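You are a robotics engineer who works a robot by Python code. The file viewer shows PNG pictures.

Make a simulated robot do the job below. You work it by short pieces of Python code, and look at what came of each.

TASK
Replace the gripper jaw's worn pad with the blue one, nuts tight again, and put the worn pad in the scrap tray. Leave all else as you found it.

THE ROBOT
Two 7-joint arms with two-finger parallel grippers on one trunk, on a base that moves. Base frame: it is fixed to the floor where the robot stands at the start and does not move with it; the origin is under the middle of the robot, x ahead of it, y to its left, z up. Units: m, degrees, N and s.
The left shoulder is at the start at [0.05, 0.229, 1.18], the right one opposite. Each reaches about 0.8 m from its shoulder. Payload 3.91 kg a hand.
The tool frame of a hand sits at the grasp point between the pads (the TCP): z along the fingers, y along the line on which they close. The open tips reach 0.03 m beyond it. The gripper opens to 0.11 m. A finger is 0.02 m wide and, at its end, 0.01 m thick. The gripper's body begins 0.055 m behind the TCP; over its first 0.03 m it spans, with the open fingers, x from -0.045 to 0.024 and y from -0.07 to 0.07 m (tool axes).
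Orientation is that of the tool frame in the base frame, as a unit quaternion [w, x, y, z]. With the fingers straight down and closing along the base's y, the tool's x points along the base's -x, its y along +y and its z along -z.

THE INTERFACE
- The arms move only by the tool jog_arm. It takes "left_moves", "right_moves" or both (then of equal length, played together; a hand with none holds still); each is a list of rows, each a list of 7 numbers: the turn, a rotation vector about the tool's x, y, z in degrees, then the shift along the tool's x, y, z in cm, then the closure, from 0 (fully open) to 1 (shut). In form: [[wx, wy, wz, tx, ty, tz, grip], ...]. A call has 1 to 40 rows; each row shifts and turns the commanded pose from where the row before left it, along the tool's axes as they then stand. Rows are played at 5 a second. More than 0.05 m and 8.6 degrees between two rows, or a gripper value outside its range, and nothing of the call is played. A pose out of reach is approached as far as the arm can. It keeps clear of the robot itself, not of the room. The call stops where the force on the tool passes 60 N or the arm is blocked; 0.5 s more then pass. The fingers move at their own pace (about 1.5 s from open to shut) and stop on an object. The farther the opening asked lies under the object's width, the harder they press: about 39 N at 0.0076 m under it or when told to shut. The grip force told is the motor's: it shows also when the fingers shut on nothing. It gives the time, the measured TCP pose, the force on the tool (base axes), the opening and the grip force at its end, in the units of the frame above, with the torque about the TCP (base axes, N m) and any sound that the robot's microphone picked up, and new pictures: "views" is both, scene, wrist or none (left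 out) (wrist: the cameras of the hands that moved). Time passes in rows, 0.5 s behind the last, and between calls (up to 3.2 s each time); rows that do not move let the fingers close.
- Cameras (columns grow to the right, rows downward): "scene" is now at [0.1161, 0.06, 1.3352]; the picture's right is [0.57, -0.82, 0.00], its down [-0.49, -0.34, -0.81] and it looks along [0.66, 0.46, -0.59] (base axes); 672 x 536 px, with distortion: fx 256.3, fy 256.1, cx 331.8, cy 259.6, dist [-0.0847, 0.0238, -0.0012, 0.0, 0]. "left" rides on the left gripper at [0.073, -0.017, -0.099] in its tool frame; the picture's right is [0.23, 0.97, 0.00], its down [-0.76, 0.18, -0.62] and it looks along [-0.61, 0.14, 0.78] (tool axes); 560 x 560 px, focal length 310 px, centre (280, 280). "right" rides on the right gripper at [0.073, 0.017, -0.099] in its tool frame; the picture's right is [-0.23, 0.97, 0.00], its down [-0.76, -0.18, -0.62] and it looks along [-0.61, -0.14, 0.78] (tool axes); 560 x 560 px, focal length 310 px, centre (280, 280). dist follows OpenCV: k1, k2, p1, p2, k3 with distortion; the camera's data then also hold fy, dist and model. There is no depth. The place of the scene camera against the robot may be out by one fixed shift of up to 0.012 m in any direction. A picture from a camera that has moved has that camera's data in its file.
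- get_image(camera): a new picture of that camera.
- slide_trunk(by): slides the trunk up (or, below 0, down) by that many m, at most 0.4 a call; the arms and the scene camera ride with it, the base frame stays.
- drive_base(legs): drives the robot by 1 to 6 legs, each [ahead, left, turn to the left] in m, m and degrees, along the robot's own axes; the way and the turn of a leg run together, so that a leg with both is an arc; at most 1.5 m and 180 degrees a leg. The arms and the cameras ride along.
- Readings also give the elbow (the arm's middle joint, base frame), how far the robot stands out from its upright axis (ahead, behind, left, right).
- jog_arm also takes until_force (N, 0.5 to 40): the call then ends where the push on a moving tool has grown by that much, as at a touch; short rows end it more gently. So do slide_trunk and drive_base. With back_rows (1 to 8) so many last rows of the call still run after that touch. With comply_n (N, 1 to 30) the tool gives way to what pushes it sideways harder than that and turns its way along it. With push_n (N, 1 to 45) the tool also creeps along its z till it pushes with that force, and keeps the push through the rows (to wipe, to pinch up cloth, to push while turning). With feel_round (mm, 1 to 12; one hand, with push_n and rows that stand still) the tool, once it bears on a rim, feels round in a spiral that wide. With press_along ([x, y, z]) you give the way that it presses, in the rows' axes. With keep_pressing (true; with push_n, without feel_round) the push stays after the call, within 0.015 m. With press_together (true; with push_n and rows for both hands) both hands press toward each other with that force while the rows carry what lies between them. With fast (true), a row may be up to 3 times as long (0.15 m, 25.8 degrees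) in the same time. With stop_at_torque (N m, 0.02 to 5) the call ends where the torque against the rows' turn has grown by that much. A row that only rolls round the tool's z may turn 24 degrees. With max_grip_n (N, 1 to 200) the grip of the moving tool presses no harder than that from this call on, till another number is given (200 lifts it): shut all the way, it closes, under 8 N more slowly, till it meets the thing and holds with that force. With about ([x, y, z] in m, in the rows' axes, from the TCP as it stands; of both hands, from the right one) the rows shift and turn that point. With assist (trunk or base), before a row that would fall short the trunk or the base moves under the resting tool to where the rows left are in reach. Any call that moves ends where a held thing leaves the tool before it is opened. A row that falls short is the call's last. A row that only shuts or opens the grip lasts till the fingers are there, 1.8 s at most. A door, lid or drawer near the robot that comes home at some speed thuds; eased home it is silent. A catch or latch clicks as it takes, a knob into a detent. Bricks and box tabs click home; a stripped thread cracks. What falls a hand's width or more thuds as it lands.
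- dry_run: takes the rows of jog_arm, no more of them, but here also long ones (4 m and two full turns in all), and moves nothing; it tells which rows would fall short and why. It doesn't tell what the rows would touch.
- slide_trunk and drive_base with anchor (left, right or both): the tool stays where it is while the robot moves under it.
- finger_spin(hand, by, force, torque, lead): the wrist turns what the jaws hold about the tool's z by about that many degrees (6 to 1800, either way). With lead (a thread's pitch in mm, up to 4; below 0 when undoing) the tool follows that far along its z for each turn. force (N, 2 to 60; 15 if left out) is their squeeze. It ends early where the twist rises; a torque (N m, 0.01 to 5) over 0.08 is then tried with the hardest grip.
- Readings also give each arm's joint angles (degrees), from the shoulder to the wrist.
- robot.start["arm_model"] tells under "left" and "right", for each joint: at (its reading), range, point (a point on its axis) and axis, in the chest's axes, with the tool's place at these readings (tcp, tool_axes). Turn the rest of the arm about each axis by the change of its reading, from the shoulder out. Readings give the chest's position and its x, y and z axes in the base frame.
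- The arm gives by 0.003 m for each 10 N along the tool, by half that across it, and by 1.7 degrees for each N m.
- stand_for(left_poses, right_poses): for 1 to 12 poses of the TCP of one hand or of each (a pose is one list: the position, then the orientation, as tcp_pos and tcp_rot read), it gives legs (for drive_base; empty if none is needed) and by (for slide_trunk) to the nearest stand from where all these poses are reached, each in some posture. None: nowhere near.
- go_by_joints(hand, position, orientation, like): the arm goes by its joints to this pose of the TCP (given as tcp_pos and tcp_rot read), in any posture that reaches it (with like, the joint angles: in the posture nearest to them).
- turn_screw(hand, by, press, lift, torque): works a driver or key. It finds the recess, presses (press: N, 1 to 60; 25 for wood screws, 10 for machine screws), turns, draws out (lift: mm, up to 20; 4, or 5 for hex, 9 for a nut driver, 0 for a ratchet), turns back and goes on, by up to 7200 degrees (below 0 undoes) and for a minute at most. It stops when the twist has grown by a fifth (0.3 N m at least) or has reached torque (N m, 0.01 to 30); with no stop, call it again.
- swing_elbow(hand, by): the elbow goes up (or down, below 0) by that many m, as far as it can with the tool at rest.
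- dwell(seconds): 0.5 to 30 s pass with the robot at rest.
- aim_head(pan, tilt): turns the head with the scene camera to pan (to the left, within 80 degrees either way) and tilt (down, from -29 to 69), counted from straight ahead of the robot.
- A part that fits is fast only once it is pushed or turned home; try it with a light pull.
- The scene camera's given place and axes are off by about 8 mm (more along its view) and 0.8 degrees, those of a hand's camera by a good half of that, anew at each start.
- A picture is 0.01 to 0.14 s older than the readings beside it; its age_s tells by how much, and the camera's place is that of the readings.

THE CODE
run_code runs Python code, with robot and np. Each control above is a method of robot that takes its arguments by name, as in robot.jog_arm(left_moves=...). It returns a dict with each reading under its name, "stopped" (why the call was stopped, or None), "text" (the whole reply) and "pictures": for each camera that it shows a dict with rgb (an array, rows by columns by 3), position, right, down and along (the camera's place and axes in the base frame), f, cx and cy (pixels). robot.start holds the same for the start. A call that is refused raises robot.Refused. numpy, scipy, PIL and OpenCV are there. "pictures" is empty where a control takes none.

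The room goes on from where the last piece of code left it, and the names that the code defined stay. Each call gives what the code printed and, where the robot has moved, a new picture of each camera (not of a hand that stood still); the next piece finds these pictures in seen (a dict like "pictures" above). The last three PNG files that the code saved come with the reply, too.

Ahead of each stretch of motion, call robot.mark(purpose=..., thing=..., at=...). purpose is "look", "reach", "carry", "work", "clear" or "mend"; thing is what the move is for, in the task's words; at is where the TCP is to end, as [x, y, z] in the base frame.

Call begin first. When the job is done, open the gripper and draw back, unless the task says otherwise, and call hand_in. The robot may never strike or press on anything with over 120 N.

Request:
begin()

```text
The code runs in /workdir/runs/start0.
clock: 0.0
left_tcp_pos: [0.2809, 0.308, 1.135]
left_tcp_rot: [0.0, -0.001, 1.0, 0.0]
left_wrist_force: [0.2, 0.2, 0.0]
left_wrist_torque: [-0.04, 0.02, 0.0]
left_grip_width: 0.1099
left_gripper_force: 0.1
left_joint angles: [1.9, 111.6, 22.6, 132.2, -57.8, 92.2, -133.1]
left_elbow: [0.0655, 0.515, 1.3034]
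right_tcp_pos: [0.4125, 0.058, 1.1135]
right_tcp_rot: [0.0, 0.001, 1.0, 0.0]
right_wrist_force: [0.2, 0.8, -0.3]
right_wrist_torque: [0.02, -0.02, 0.02]
right_grip_width: 0.1102
right_gripper_force: 0.2
right_joint angles: [103.2, 4.0, -83.3, 84.4, -77.5, 98.7, -98.0]
right_elbow: [0.3565, -0.2308, 1.2513]
trunk travel left (down, up): [-0.4, 0.103]
robot x, y, heading: [-0.0013, 0.0027, -0.1]
stands out: [0.457, 0.295, 0.587, 0.295]
chest position: [-0.0007, -0.0006, 1.1823]
chest axes: [[1.0, 0.0, 0.0], [0.0, 1.0, 0.0], [0.0, 0.0, 1.0]]
head pan, tilt: [34.7, 36.1]
at 0 s; pictures: scene, right, left
```

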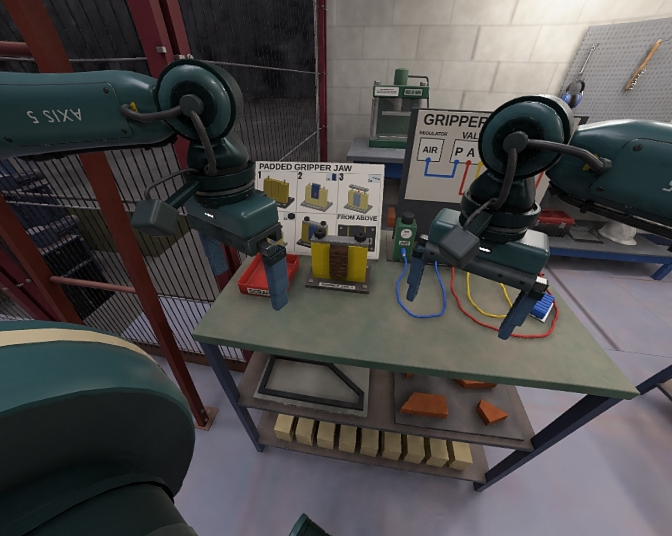

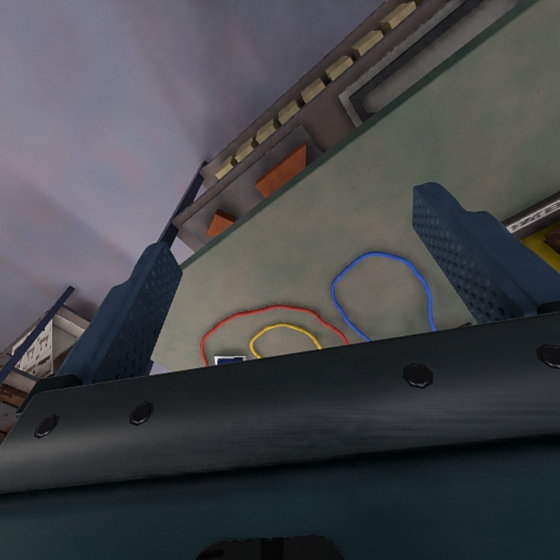

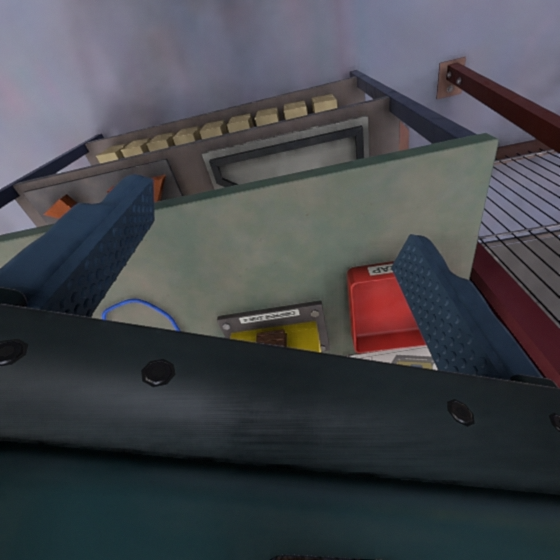

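```python
from PIL import Image
import cv2
print(robot.start.keys())
print(robot.start['pictures'].keys())
s=robot.start['pictures']['scene']
for k,v in s.items():
    if k!='rgb': print(k,v)
def crop(p,box,sc,name):
    im=Image.fromarray(p['rgb']).crop(box); im=im.resize((im.width*sc,im.height*sc),Image.BICUBIC); im.save(name)
crop(s,(230,150,400,310),6,'a.png')
crop(s,(390,190,580,350),5,'b.png')
print(robot.start['arm_model'])
```

```text
dict_keys(['stopped', 'text', 'clock', 'left_tcp_pos', 'left_tcp_rot', 'left_wrist_force', 'left_wrist_torque', 'left_grip_width', 'left_gripper_force', 'left_joint angles', 'left_elbow', 'right_tcp_pos', 'right_tcp_rot', 'right_wrist_force', 'right_wrist_torque', 'right_grip_width', 'right_gripper_force', 'right_joint angles', 'right_elbow', 'trunk travel left (down, up)', 'robot x, y, heading', 'stands out', 'chest position', 'chest axes', 'head pan, tilt', 'pictures', 'arm_model'])
dict_keys(['scene', 'right', 'left'])
position [0.1161 0.06   1.3352]
right [ 0.5686 -0.8226  0.    ]
down [-0.4852 -0.3354 -0.8075]
along [ 0.6643  0.4592 -0.5898]
f 256.3
cx 331.8
cy 259.6
fy 256.1
dist [-0.0847  0.0238 -0.0012  0.      0.    ]
model radial
age_s 0.054
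{'left': {'at': [1.89, 111.63, 22.59, 132.25, -57.76, 92.23, -133.06], 'range': [[-66.0, 170.0], [-23.0, 147.0], [-147.0, 147.0], [2.0, 144.0], [-164.0, 164.0], [-115.0, 115.0], [-172.0, 172.0]], 'point': [[0.05, 0.1646, 0.0], [0.05, 0.229, 0.0], [0.0489, 0.3154, 0.0343], [0.0645, 0.5143, 0.122], [0.142, 0.4561, 0.1364], [0.2813, 0.3072, 0.1443], [0.2813, 0.3072, 0.0893]], 'axis': [[0.0, -1.0, 0.0], [0.9995, 0.0, 0.033], [0.0122, -0.9296, -0.3685], [0.4122, 0.3404, -0.8451], [-0.6825, 0.7298, -0.039], [0.7304, 0.6831, 0.0001], [-0.0001, 0.0, 1.0]], 'slides': [False, False, False, False, False, False, False], 'tcp': [0.2813, 0.3072, -0.0457], 'tool_axes': [[-1.0, -0.0003, -0.0001], [-0.0003, 1.0, 0.0], [0.0001, 0.0, -1.0]]}, 'right': {'at': [103.22, 4.04, -83.32, 84.36, -77.48, 98.68, -97.97], 'range': [[-66.0, 170.0], [-23.0, 147.0], [-147.0, 147.0], [2.0, 144.0], [-164.0, 164.0], [-115.0, 115.0], [-172.0, 172.0]], 'point': [[0.05, -0.1646, 0.0], [0.05, -0.229, 0.0], [0.1403, -0.2356, 0.0212], [0.3519, -0.231, 0.0733], [0.3842, -0.1404, 0.0921], [0.4122, 0.0593, 0.1229], [0.4122, 0.0593, 0.0679]], 'axis': [[0.0, -1.0, 0.0], [0.2287, 0.0, -0.9735], [0.9711, -0.0705, 0.2281], [-0.2351, -0.1161, 0.965], [0.1369, 0.979, 0.1511], [-0.9904, 0.1384, 0.0], [0.0001, 0.0002, -1.0]], 'slides': [False, False, False, False, False, False, False], 'tcp': [0.4122, 0.0593, -0.0671], 'tool_axes': [[-1.0, -0.0002, -0.0001], [-0.0002, 1.0, 0.0002], [0.0001, 0.0002, -1.0]]}}
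at 0 s; pictures: a.png, b.png
```

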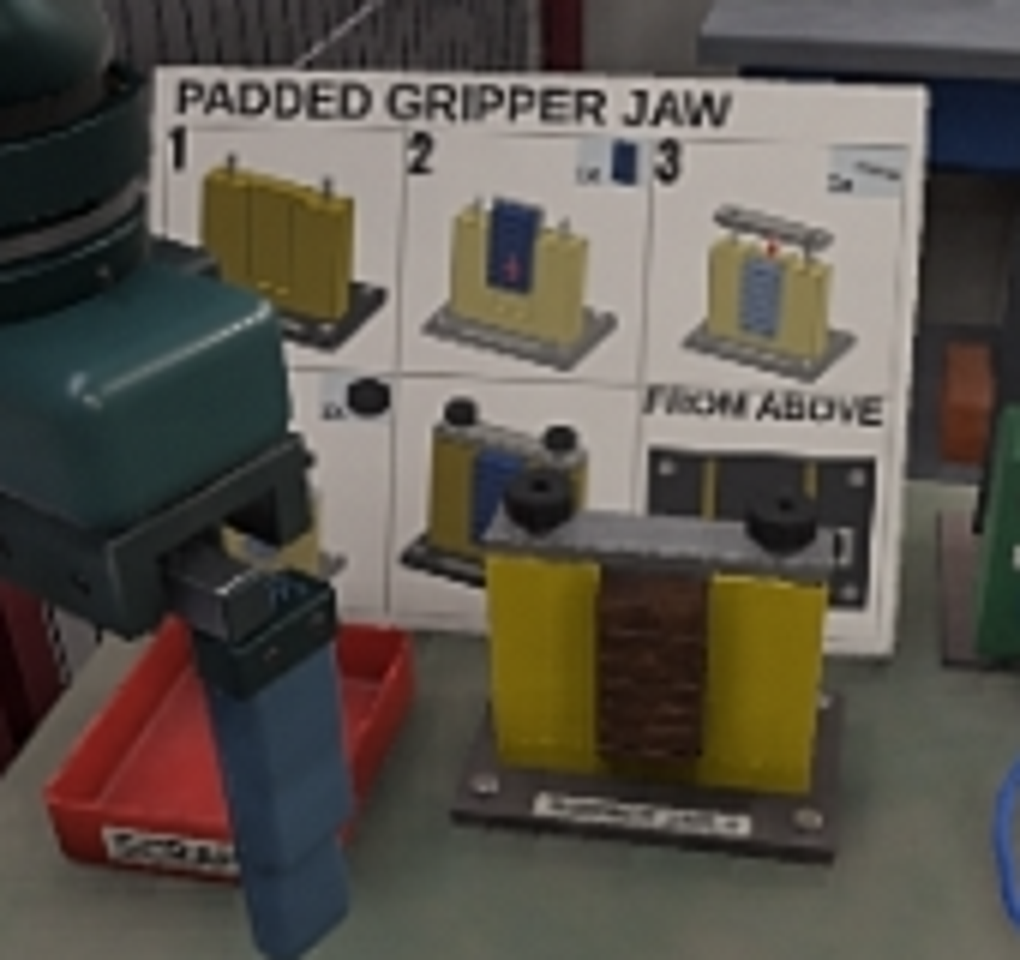

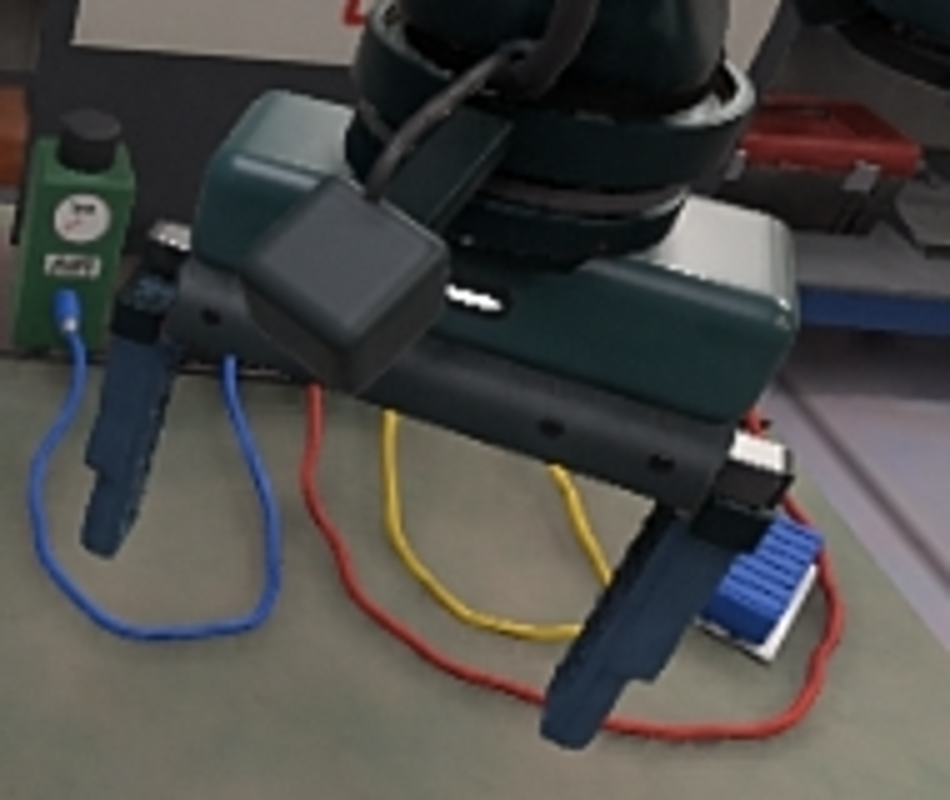

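```python
from scipy.spatial.transform import Rotation as Rot
np.set_printoptions(precision=4,suppress=True)
def ray(p,u,v):
    f=p['f']; fy=p.get('fy',f)
    if p.get('dist') is not None:
        K=np.array([[f,0,p['cx']],[0,fy,p['cy']],[0,0,1]])
        x,y=cv2.undistortPointsIter(np.array([[[u,v]]],float),K,np.array(p['dist'],float),None,None,(3,100,1e-9))[0,0]
    else: x,y=(u-p['cx'])/f,(v-p['cy'])/fy
    d=x*np.array(p['right'])+y*np.array(p['down'])+np.array(p['along'])
    return np.array(p['position'],float),d/np.linalg.norm(d)
def proj(p,X):
    d=np.array(X,float)-p['position']; c=np.array([d@p['right'],d@p['down'],d@p['along']])
    f=p['f']; fy=p.get('fy',f)
    K=np.array([[f,0,p['cx']],[0,fy,p['cy']],[0,0,1]])
    dist=np.array(p['dist'],float) if p.get('dist') is not None else np.zeros(5)
    return cv2.projectPoints(c[None],np.zeros(3),np.zeros(3),K,dist)[0][0,0]
def onz(p,u,v,z):
    o,d=ray(p,u,v); return o+d*(z-o[2])/d[2]
def tri(*obs):
    A=np.zeros((3,3));b=np.zeros(3);rs=[]
    for p,u,v in obs:
        o,d=ray(p,u,v);M=np.eye(3)-np.outer(d,d);A+=M;b+=M@o;rs.append((o,M))
    X=np.linalg.solve(A,b)
    return X,[round(float(np.linalg.norm(M@(X-o))),4) for o,M in rs]
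P0=robot.start['pictures']; S0,L0,R0=P0['scene'],P0['left'],P0['right']
print(tri((S0,193,335),(L0,497,139)))
crop(L0,(200,240,460,380),4,'a.png')
crop(R0,(150,230,560,400),3,'b.png')
crop(S0,(170,220,660,420),3,'c.png')
```

```text
(array([0.2517, 0.6159, 0.7663]), [0.0004, 0.0004])
at 0 s; pictures: a.png, b.png, c.png
```

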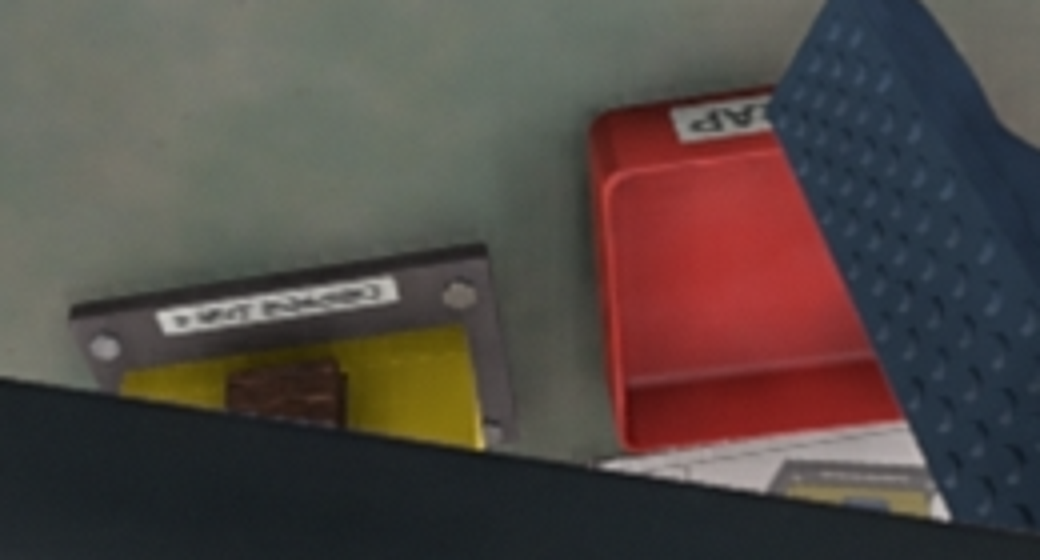

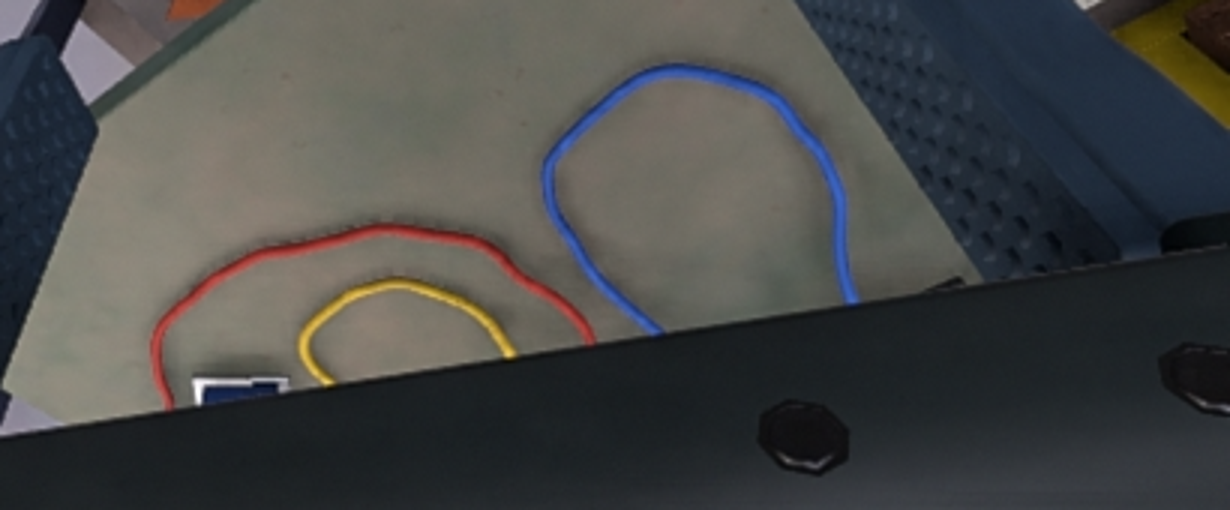

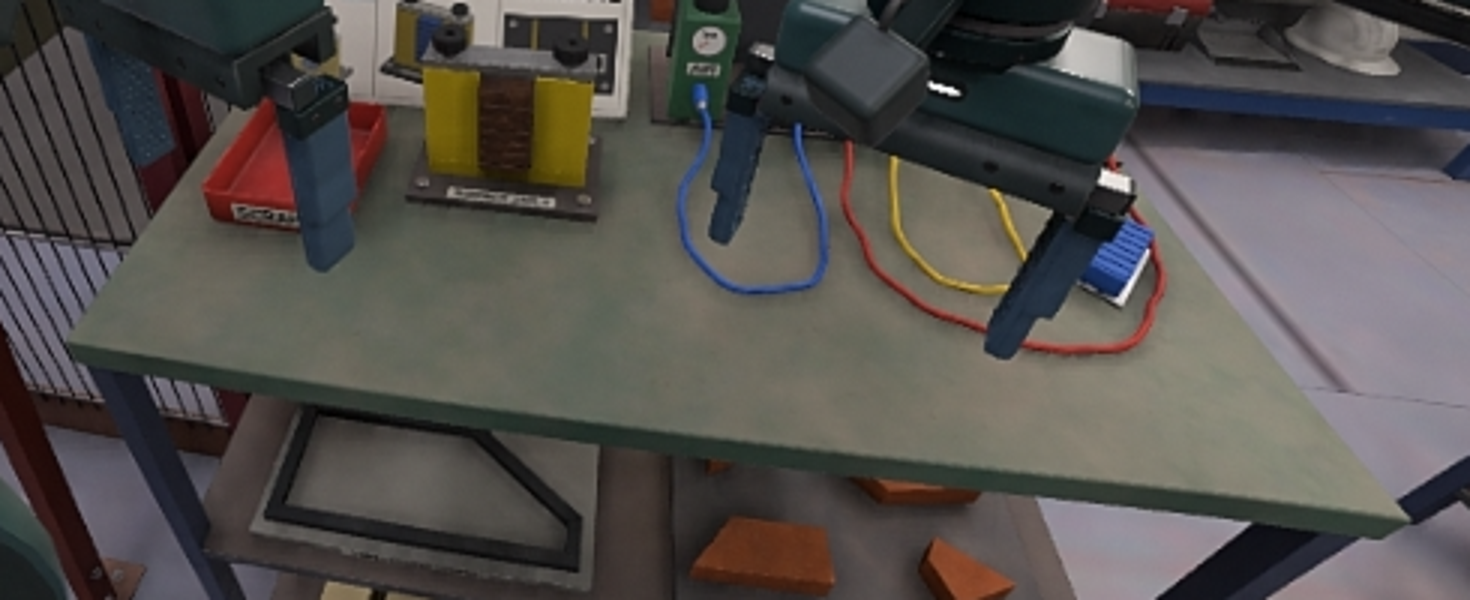

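```python
zt=0.766
for n,(u,v) in dict(fl=(193,335),fr=(638,393),jawFL=(305.5,286),jawFR=(369,292.5),trayFL=(240.5,293),trayBR=(298,258),blueFR=(543.5,321.5),blueFL=(530,314),posterBR=(379,259),air=(392,260),hoseB=(420,317),hoseR=(525,336),tableBL=(246,257)).items():
    print(n,onz(S0,u,v,zt))
# jaw base screws
print(tri((S0,230+483/6,150+785/6),(L0,200+459/4,240+294/4)))
print(tri((S0,230+808/6,150+820/6),(L0,200+104/4,240+347/4)))
print(tri((S0,230+835/6,150+850/6),(L0,200+70/4,240+318/4)))
print(tri((S0,230+453/6,150+812/6),(L0,200+487/4,240+258/4)))
print(onz(R0,150+195/3,230+380/3,zt),onz(R0,150+287/3,230+380/3,zt))
print(tri((R0,150+195/3,230+380/3),(S0,390+768/5,190+657/5)))
print(tri((R0,150+287/3,230+380/3),(S0,390+697/5,190+622/5)))
```

```text
fl [0.2515 0.6165 0.766 ]
fr [ 0.7275 -0.3716  0.766 ]
jawFL [0.5859 0.4905 0.766 ]
jawFR [0.6776 0.3029 0.766 ]
trayFL [0.4389 0.6414 0.766 ]
trayBR [0.6926 0.6148 0.766 ]
blueFR [ 0.8563 -0.1867  0.766 ]
blueFL [ 0.8676 -0.1502  0.766 ]
posterBR [0.862  0.3582 0.766 ]
air [0.8842 0.3147 0.766 ]
hoseB [0.6697 0.1303 0.766 ]
hoseR [ 0.7652 -0.1416  0.766 ]
tableBL [0.583  0.7847 0.766 ]
(array([0.5487, 0.4307, 0.8546]), [0.008, 0.008])
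(array([0.6129, 0.2888, 0.8569]), [0.0078, 0.0078])
(array([0.6103, 0.2723, 0.8471]), [0.0068, 0.0068])
(array([0.5385, 0.4417, 0.8395]), [0.0086, 0.0086])
[ 0.8709 -0.201   0.766 ] [ 0.8868 -0.1326  0.766 ]
(array([ 0.8257, -0.1773,  0.7968]), [0.0057, 0.0057])
(array([ 1.1152, -0.2191,  0.5779]), [0.002, 0.002])
at 0 s; pictures: none, as the robot has not moved
```

```python
from scipy.spatial import cKDTree
def bluepx(p,box):
    im=p['rgb'].astype(int); x0,y0,x1,y1=box
    m=(im[...,2]>im[...,0]+60)&(im[...,2]>140)
    ys,xs=np.nonzero(m); k=(xs>=x0)&(xs<x1)&(ys>=y0)&(ys<y1)
    return np.c_[xs[k],ys[k]]
def rays(p,px): return np.array([ray(p,u,v)[1] for u,v in px])
D={}
for n,p,box in (('S',S0,(390,262,450,322)),('L',L0,(95,290,190,340)),('R',R0,(320,240,445,345))):
    D[n]=(np.array(p['position']),rays(p,bluepx(p,box)))
for z in np.arange(0.74,0.92,0.02):
    Q={n:(o+d*((z-o[2])/d[:,2])[:,None])[:,:2] for n,(o,d) in D.items()}
    f=lambda a,b: cKDTree(Q[b]).query(Q[a])[0].mean()
    print(round(z,2),round(f('L','R'),4),round(f('L','S'),4),round(f('R','S'),4))
def topview(p,z,xr,yr,res=0.001,R2=np.eye(2)):
    xs=np.arange(xr[1],xr[0],-res); ys=np.arange(yr[1],yr[0],-res)
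    X,Y=np.meshgrid(xs,ys,indexing='ij'); W=np.c_[X.ravel(),Y.ravel()]@R2.T
    P=np.c_[W,np.full(len(W),z)]-p['position']
    c=np.c_[P@p['right'],P@p['down'],P@p['along']]
    x=c[:,0]/c[:,2];y=c[:,1]/c[:,2]
    if p.get('dist') is not None:
        k1,k2,p1,p2,k3=p['dist'];r2=x*x+y*y;g=1+k1*r2+k2*r2*r2+k3*r2**3
        x,y=x*g+2*p1*x*y+p2*(r2+2*x*x),y*g+p1*(r2+2*y*y)+2*p2*x*y
    u=(x*p['f']+p['cx']);v=(y*p.get('fy',p['f'])+p['cy']); u[c[:,2]<=0]=-1
    return cv2.remap(p['rgb'],u.reshape(X.shape).astype('f4'),v.reshape(X.shape).astype('f4'),cv2.INTER_CUBIC)
Image.fromarray(np.hstack([topview(p,0.85,(0.1,1.0),(-0.4,0.75),0.002) for p in (S0,L0,R0)])).save('a.png')
```

```text
0.74 0.0397 0.0882 0.0594
0.76 0.0338 0.0785 0.0569
0.78 0.0274 0.069 0.0548
0.8 0.0207 0.0597 0.0531
0.82 0.0135 0.051 0.0518
0.84 0.0062 0.0429 0.0509
0.86 0.0019 0.0362 0.0501
0.88 0.0075 0.0316 0.0494
0.9 0.0151 0.0305 0.0488
0.92 0.0237 0.0313 0.0479
at 0 s; pictures: a.png
```

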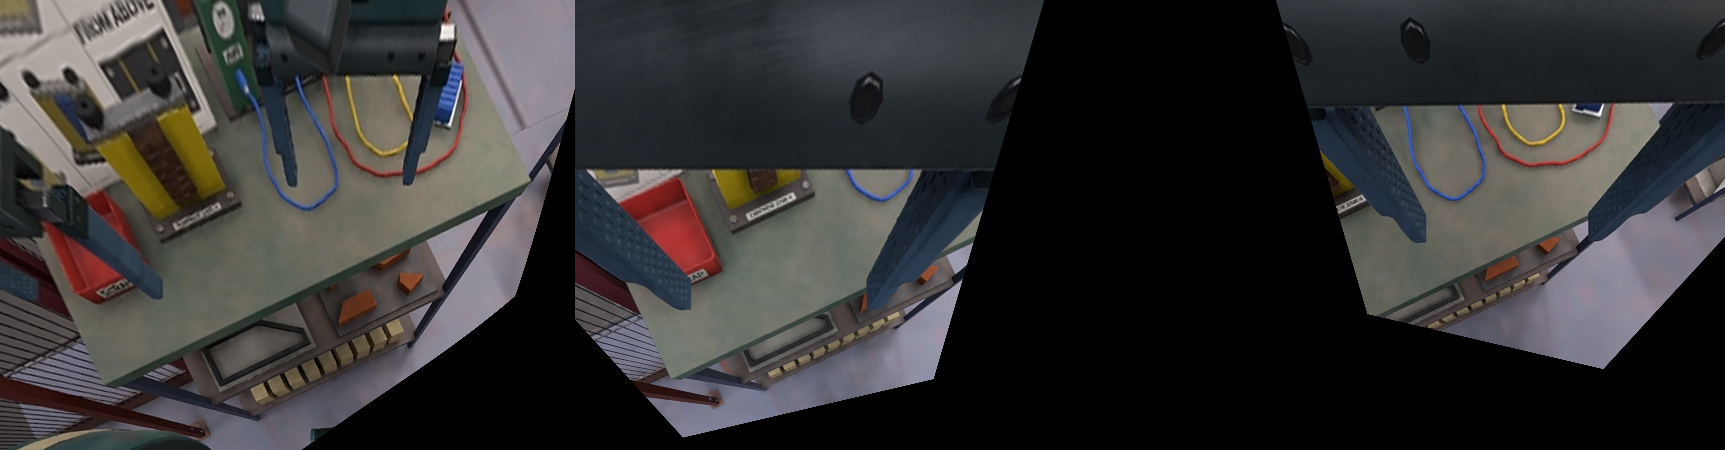

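```python
zt=0.85
a=onz(S0,193,335,zt);b=onz(S0,638,393,zt);print(a,b,np.degrees(np.arctan2(*(a-b)[[0,1]]*[-1,1])))
a=onz(L0,497,139,zt);b=onz(L0,160,207,zt);print(a,b,np.degrees(np.arctan2(*(a-b)[[0,1]]*[-1,1])))
a=onz(L0,200+487/4,240+258/4,zt+.008);b=onz(L0,200+70/4,240+318/4,zt+.008);print(a,b,np.degrees(np.arctan2(*(a-b)[[0,1]]*[-1,1])),np.linalg.norm(a-b))
th=np.radians(25.5); Rt=np.array([[np.cos(th),-np.sin(th),0],[np.sin(th),np.cos(th),0],[0,0,1]])
for n,(u,v) in dict(fl=(193,335),fr=(638,393),jawFL=(305.5,286),jawFR=(369,292.5),jawBR=(371,267),trayFL=(240.5,293),trayBR=(298,258),blueFR=(543.5,321.5),blueFL=(530,314),posterBR=(379,259),air=(392,260),hoseB=(420,317),hoseR=(525,336),tableBL=(246,257)).items():
    print(n,Rt.T@onz(S0,u,v,zt))
def onn(p,u,v,n0):
    o,d=ray(p,u,v);o=Rt.T@o;d=Rt.T@d;return o+d*(n0-o[0])/d[0]
print('L', Rt.T@a,Rt.T@b, Rt.T@onz(L0,497,139,zt), Rt.T@onz(L0,200+595/4,240+458/4,zt))
print('R blue',Rt.T@onz(R0,150+195/3,230+380/3,zt+.015),Rt.T@onz(R0,150+287/3,230+380/3,zt+.015))
print('jaw FL',Rt.T@onz(S0,230+502/6,150+768/6,.858),Rt.T@onz(S0,230+808/6,150+795/6,.858))
for n,(u,v) in dict(TL=(487,553),TR=(828,585),nutL=(540,485),nutR=(783,505)).items():
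    print(n,onn(S0,230+u/6,150+v/6,0.665),onn(S0,230+u/6,150+v/6,0.685))
print('poster top',onn(S0,384,164,0.83),onn(S0,384,164,0.87))
Image.fromarray(topview(S0,0.85,(0.3,1.05),(-0.7,0.5),0.001,Rt[:2,:2])).save('a.png')
```

```text
[0.2315 0.5344 0.85  ] [ 0.6373 -0.3079  0.85  ] 25.72051135885361
[0.2441 0.5574 0.85  ] [0.4206 0.1759 0.85  ] 24.830022945669494
[0.5338 0.4374 0.858 ] [0.6085 0.2733 0.858 ] 24.47618955442331 0.18027194406578353
fl [0.439  0.3826 0.85  ]
fr [ 0.4426 -0.5523  0.85  ]
jawFL [0.6501 0.1629 0.85  ]
jawFR [ 0.6518 -0.015   0.85  ]
jawBR [ 0.7674 -0.0161  0.85  ]
trayFL [0.5924 0.333  0.85  ]
trayBR [0.7777 0.2194 0.85  ]
blueFR [ 0.6095 -0.4573  0.85  ]
blueFL [ 0.6317 -0.4334  0.85  ]
posterBR [ 0.8139 -0.0401  0.85  ]
air [ 0.8151 -0.0817  0.85  ]
hoseB [ 0.5823 -0.1449  0.85  ]
hoseR [ 0.5561 -0.3892  0.85  ]
tableBL [0.7558 0.3904 0.85  ]
L [0.6701 0.165  0.858 ] [ 0.6669 -0.0152  0.858 ] [0.4603 0.3981 0.85  ] [0.8218 0.1988 0.85  ]
R blue [ 0.6193 -0.4499  0.865 ] [ 0.6534 -0.4072  0.865 ]
jaw FL [0.6787 0.1453 0.858 ] [ 0.6823 -0.0007  0.858 ]
TL [0.665  0.1432 0.9884] [0.685  0.1484 0.9754]
TR [ 0.665  -0.0001  0.9873] [ 0.685  -0.0003  0.9743]
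nutL [0.665  0.1194 1.0235] [0.685  0.1238 1.0118]
nutR [0.665  0.0207 1.0233] [0.685  0.0214 1.0117]
poster top [ 0.83   -0.0224  1.1459] [ 0.87   -0.0239  1.1351]
at 0 s; pictures: a.png
```

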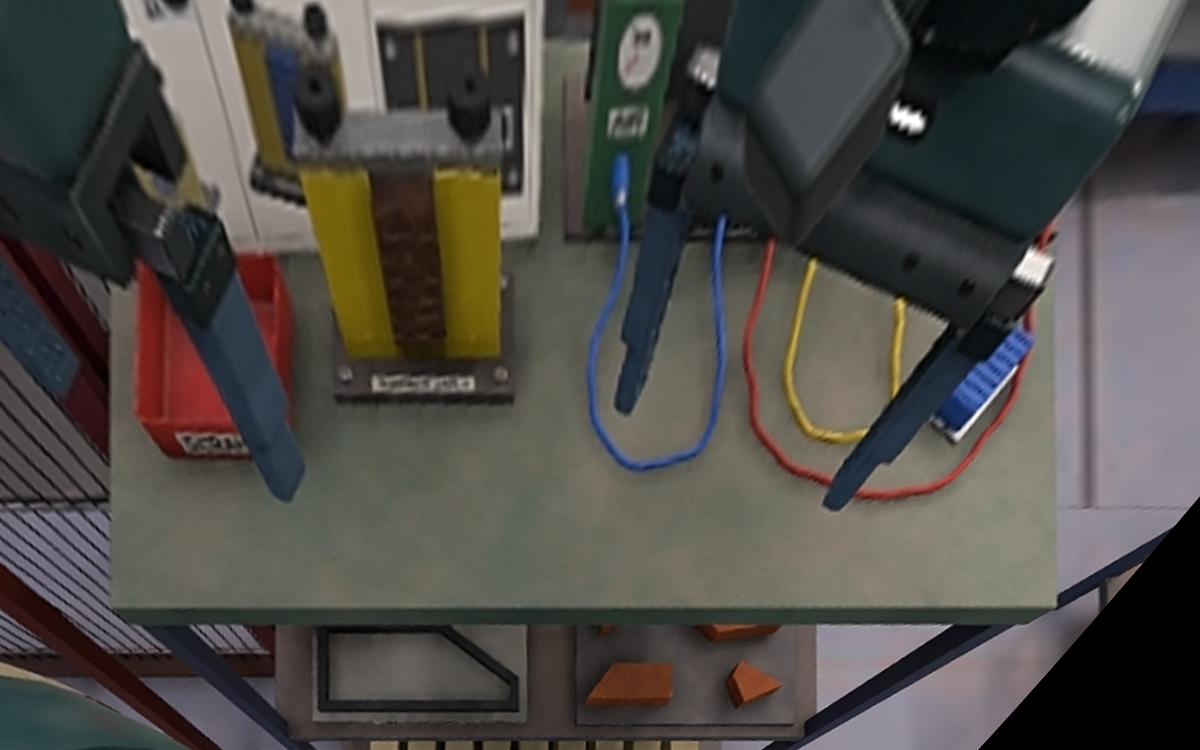

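```python
th=np.radians(24.8); Rt=np.array([[np.cos(th),-np.sin(th),0],[np.sin(th),np.cos(th),0],[0,0,1]])
print('feet',Rt.T@onz(S0,262,451,0),Rt.T@onz(S0,480,491,0),'post',Rt.T@onz(S0,205,420,0),Rt.T@onz(L0,452,76,0))
print('shelf',Rt.T@tri((L0,85,143),(R0,201,174))[0],tri((L0,85,143),(R0,201,174))[1])
print('shelf2',Rt.T@tri((L0,14,183),(R0,173,219))[0],tri((L0,14,183),(R0,173,219))[1])
print('edge',Rt.T@onz(L0,497,139,zt),Rt.T@onz(L0,160,207,zt),Rt.T@onz(R0,183,265,zt),Rt.T@onz(R0,545,5,zt))
def Rdown(yaw): return Rot.from_euler('z',yaw,degrees=True)*Rot.from_quat([0,1,0,0])
def q(R): x,y,z,w=R.as_quat(); return [w,x,y,z]
def pose(n,t,z,yaw): return list(Rt@[n,t,z])+q(Rdown(24.8+yaw))
Lp=[pose(.72,.125,1.01,0),pose(.72,.025,1.01,0),pose(.70,.075,1.12,0),pose(.68,.28,.92,0),pose(.55,.2,.88,0)]
Rp=[pose(.72,.025,1.01,0),pose(.70,.075,1.12,0),pose(.70,.075,.97,0),pose(.65,-.44,.95,-38)]
print(robot.stand_for(left_poses=Lp,right_poses=Rp)['text'])
print(robot.stand_for(left_poses=Lp)['text'])
print(robot.stand_for(right_poses=Rp)['text'])
```

```text
feet [0.4455 0.3774 0.    ] [ 0.4549 -0.5512  0.    ] post [0.5149 0.7009 0.    ] [0.5365 0.7151 0.    ]
shelf [ 0.4722 -0.5411  0.1057] [0.0069, 0.0069]
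shelf2 [ 0.4636 -0.5208  0.491 ] [0.003, 0.003]
edge [0.4554 0.4037 0.85  ] [ 0.4556 -0.0167  0.85  ] [ 0.4603 -0.3438  0.85  ] [0.4674 0.1202 0.85  ]
legs: None
by: None
legs: [[0.15, 0.0, 0.0]]
by: 0.0
legs: [[0.075, 0.075, 0.0], [0.0, 0.0, 60.0]]
by: 0.0
at 0 s; pictures: scene
```

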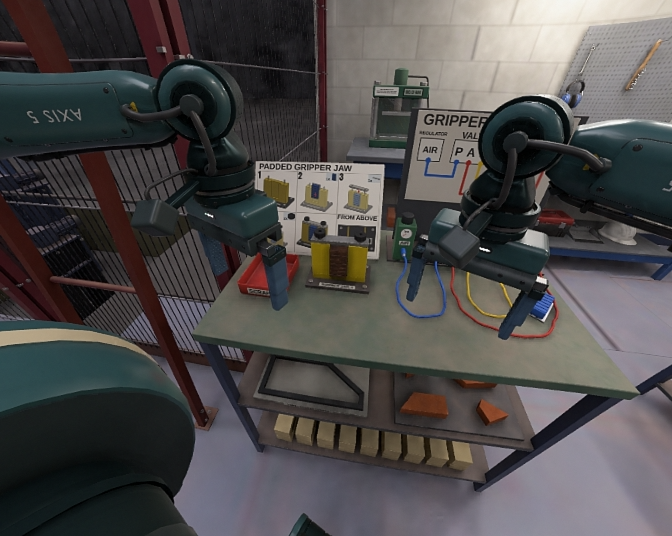

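```python
from scipy.optimize import least_squares
AM=robot.start['arm_model']
def fk(h,qd,allpts=False):
    m=AM[h]; R=np.eye(3); t=np.zeros(3); pts=[]
    for i in range(7):
        p=np.array(m['point'][i]); pts.append(R@p+t)
        Ri=Rot.from_rotvec(np.array(m['axis'][i])/np.linalg.norm(m['axis'][i])*np.radians(qd[i]-m['at'][i])).as_matrix()
        t=R@(p-Ri@p)+t; R=R@Ri
    P=R@np.array(m['tcp'])+t; Rr=R@np.array(m['tool_axes']).T
    return (P,Rr,pts) if allpts else (P,Rr)
for h in ('left','right'):
    P,R,pts=fk(h,AM[h]['at'],True); print(h,np.linalg.norm(pts[3]-pts[1]),np.linalg.norm(pts[5]-pts[3]))
    best=max((np.linalg.norm((lambda x:x[5]-x[1])(fk(h,[0,10,0,e,0,0,0],True)[2])),e) for e in range(2,60,2)); print(best)
def ik(h,P,R,q0=None,w=0.0003):
    m=AM[h]; lo,hi=np.array(m['range']).T; q0=np.array(m['at'] if q0 is None else q0,float)
    def f(x):
        p,r=fk(h,x); return np.r_[(p-P),0.2*Rot.from_matrix(r@R.T).as_rotvec(),w*np.radians(x-q0)]
    s=least_squares(f,np.clip(q0,lo+1,hi-1),bounds=(lo,hi),x_scale=30)
    return s.x,np.linalg.norm(s.fun[:6])
print(onz(S0,303,514,0.2),onz(S0,303,514,0.3),onz(S0,303,514,0.4))
def test(n0,t0,hd,cz=1.182):
    Rb=Rot.from_euler('z',hd,degrees=True).as_matrix()
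    out=[]
    for h,n,t,z,yaw in [('left',.72,.13,1.01,0),('left',.72,.03,1.01,0),('left',.70,.08,1.12,0),('left',.68,.28,.92,0),('right',.72,.03,1.01,0),('right',.70,.08,1.12,0),('right',.70,.08,.97,0),('right',.65,-.44,.95,-38)]:
        P=Rb.T@np.array([n-n0,t-t0,z-cz]); R=Rb.T@Rdown(yaw).as_matrix()
        W=P+[0,0,.19]; d=np.linalg.norm(W-[.05,.229 if h=='left' else -.229,0])
        out.append(round(d,3))
    return out
for a in [(.13,0.06,0),(.13,0.0,0),(.13,-.05,0),(.13,.1,0),(.13,0,10),(.13,0,20),(.13,0,-10),(.13,0,-25)]: print(a,test(*a))
crop(S0,(200,440,420,536),4,'a.png')
```

```text
left 0.31062894263091456 0.3006491975708566
(np.float64(0.611267350953948), 8)
right 0.3106774855054676 0.3006165996747352
(np.float64(0.6112847050455151), 8)
[0.1767 0.2165 0.2   ] [0.1713 0.2027 0.3   ] [0.166  0.1889 0.4   ]
(0.13, 0.06, 0) [np.float64(0.563), np.float64(0.599), np.float64(0.575), np.float64(0.505), np.float64(0.576), np.float64(0.591), np.float64(0.577), np.float64(0.544)]
(0.13, 0.0, 0) [np.float64(0.549), np.float64(0.576), np.float64(0.556), np.float64(0.508), np.float64(0.599), np.float64(0.618), np.float64(0.605), np.float64(0.517)]
(0.13, -0.05, 0) [np.float64(0.543), np.float64(0.56), np.float64(0.545), np.float64(0.515), np.float64(0.622), np.float64(0.645), np.float64(0.632), np.float64(0.499)]
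(0.13, 0.1, 0) [np.float64(0.576), np.float64(0.618), np.float64(0.591), np.float64(0.508), np.float64(0.563), np.float64(0.575), np.float64(0.561), np.float64(0.565)]
(0.13, 0, 10) [np.float64(0.59), np.float64(0.616), np.float64(0.595), np.float64(0.547), np.float64(0.559), np.float64(0.58), np.float64(0.566), np.float64(0.487)]
(0.13, 0, 20) [np.float64(0.63), np.float64(0.654), np.float64(0.633), np.float64(0.588), np.float64(0.518), np.float64(0.54), np.float64(0.525), np.float64(0.465)]
(0.13, 0, -10) [np.float64(0.509), np.float64(0.535), np.float64(0.516), np.float64(0.471), np.float64(0.638), np.float64(0.655), np.float64(0.643), np.float64(0.552)]
(0.13, 0, -25) [np.float64(0.452), np.float64(0.475), np.float64(0.459), np.float64(0.425), np.float64(0.692), np.float64(0.706), np.float64(0.694), np.float64(0.611)]
at 0 s; pictures: a.png
```

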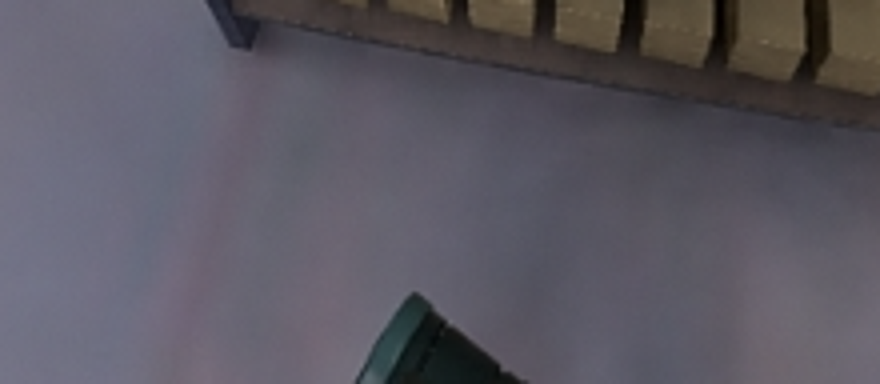

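```python
robot.mark(purpose="look",thing="room for the left elbow before turning to the bench",at=robot.start['right_tcp_pos'])
r=robot.aim_head(pan=78,tilt=30); print(r['text']); S1=r['pictures']['scene']
```

```text
clock: 1.5
left_tcp_pos: [0.2809, 0.308, 1.135]
left_tcp_rot: [0.0, -0.001, 1.0, 0.0]
left_wrist_force: [-0.2, -0.7, -0.3]
left_wrist_torque: [0.01, 0.01, -0.04]
left_grip_width: 0.1099
left_gripper_force: 0.0
left_joint angles: [1.9, 111.6, 22.6, 132.2, -57.8, 92.2, -133.1]
left_elbow: [0.0655, 0.515, 1.3034]
right_tcp_pos: [0.4125, 0.0581, 1.1135]
right_tcp_rot: [0.0, 0.001, 1.0, 0.0]
right_wrist_force: [-0.3, 0.4, -0.2]
right_wrist_torque: [-0.04, -0.01, 0.01]
right_grip_width: 0.1102
right_gripper_force: 0.2
right_joint angles: [103.2, 4.0, -83.3, 84.4, -77.5, 98.7, -98.0]
right_elbow: [0.3565, -0.2308, 1.2513]
trunk travel left (down, up): [-0.4, 0.103]
robot x, y, heading: [-0.0013, 0.0027, -0.1]
stands out: [0.457, 0.295, 0.587, 0.295]
chest position: [-0.0007, -0.0006, 1.1823]
chest axes: [[1.0, 0.0, 0.0], [0.0, 1.0, 0.0], [0.0, 0.0, 1.0]]
head pan, tilt: [78.1, 29.9]
at 2 s; pictures: scene
```

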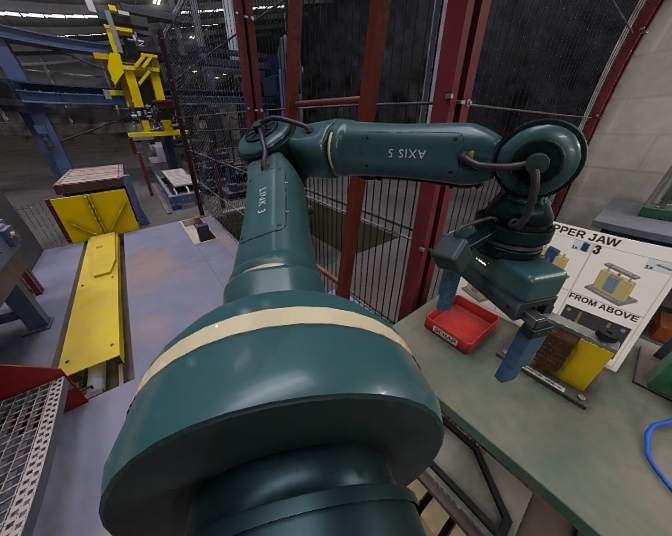

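```python
robot.mark(purpose="reach",thing="stand at the bench for the gripper jaw",at=[0.31,0.42,1.11])
r=robot.aim_head(pan=-30,tilt=36); S2=r['pictures']['scene']
r=robot.drive_base(legs=[[0.105,0.04,52]]); print(r['text']); S3=r['pictures']['scene']; last=r
Image.fromarray(S2['rgb']).save('a.png')
```

```text
clock: 6.6
left_tcp_pos: [0.0019, 0.4902, 1.1352]
left_tcp_rot: [0.0, -0.441, 0.898, 0.0]
left_wrist_force: [0.0, -0.7, -0.4]
left_wrist_torque: [0.01, 0.02, -0.01]
left_grip_width: 0.1099
left_gripper_force: 0.0
left_joint angles: [1.9, 111.6, 22.6, 132.2, -57.8, 92.2, -133.1]
left_elbow: [-0.2954, 0.4454, 1.2997]
right_tcp_pos: [0.2783, 0.4407, 1.1137]
right_tcp_rot: [-0.001, -0.44, 0.898, 0.001]
right_wrist_force: [0.2, -0.3, -0.5]
right_wrist_torque: [-0.02, 0.01, -0.01]
right_grip_width: 0.1102
right_gripper_force: 0.0
right_joint angles: [103.2, 4.0, -83.3, 84.3, -77.5, 98.7, -98.0]
right_elbow: [0.4672, 0.218, 1.252]
trunk travel left (down, up): [-0.4, 0.103]
robot x, y, heading: [0.0694, 0.0793, 52.1]
stands out: [0.457, 0.295, 0.587, 0.295]
chest position: [0.0723, 0.0799, 1.18]
chest axes: [[0.6129, 0.7902, 0.0003], [-0.7902, 0.6129, 0.0002], [-0.0001, -0.0003, 1.0]]
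head pan, tilt: [-30.1, 35.9]
at 7 s; pictures: scene, right, left, a.png
```

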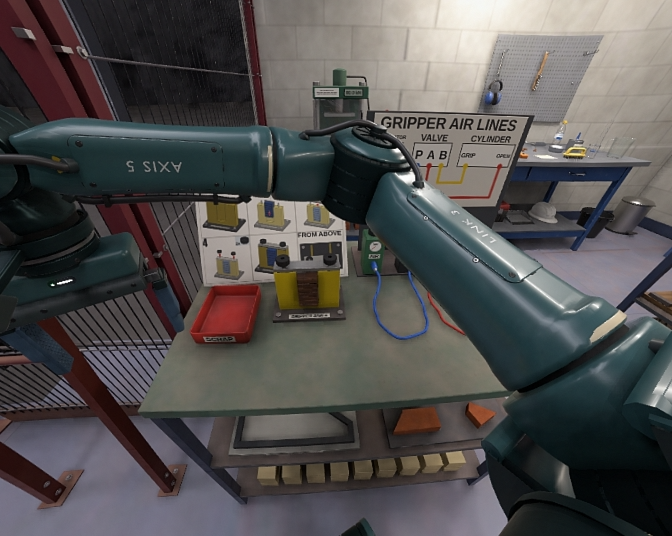

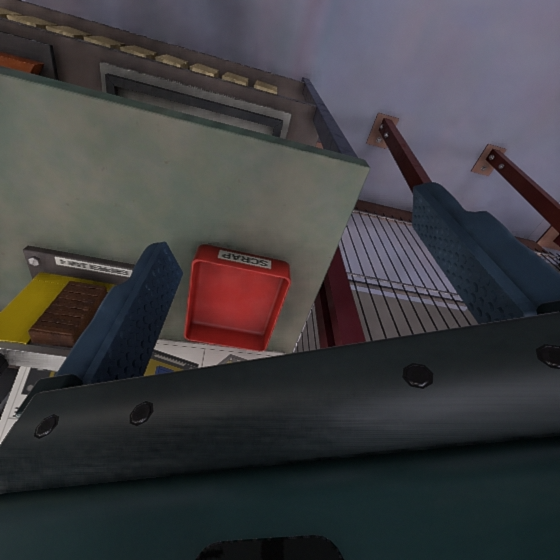

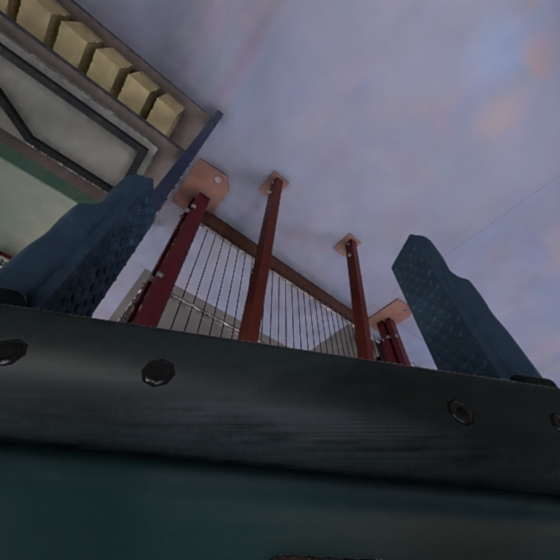

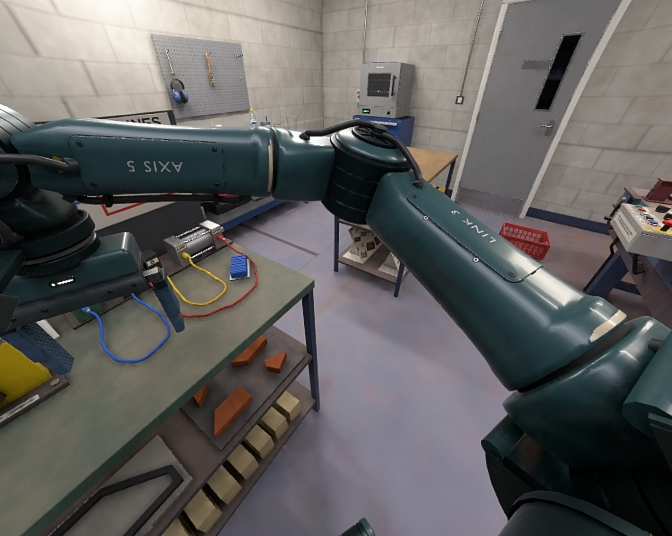

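```python
S3=seen['scene']; R3=seen['right']
crop(S3,(190,190,360,330),7,'a.png')
crop(R3,(0,230,200,400),6,'b.png')
crop(S2,(200,235,280,300),10,'c.png')
print(Rt.T@np.array(last['chest position']), Rt.T@np.array(last['right_tcp_pos']))
```

```text
[0.0991 0.0422 1.18  ] [0.4375 0.2833 1.1137]
at 7 s; pictures: a.png, b.png, c.png
```

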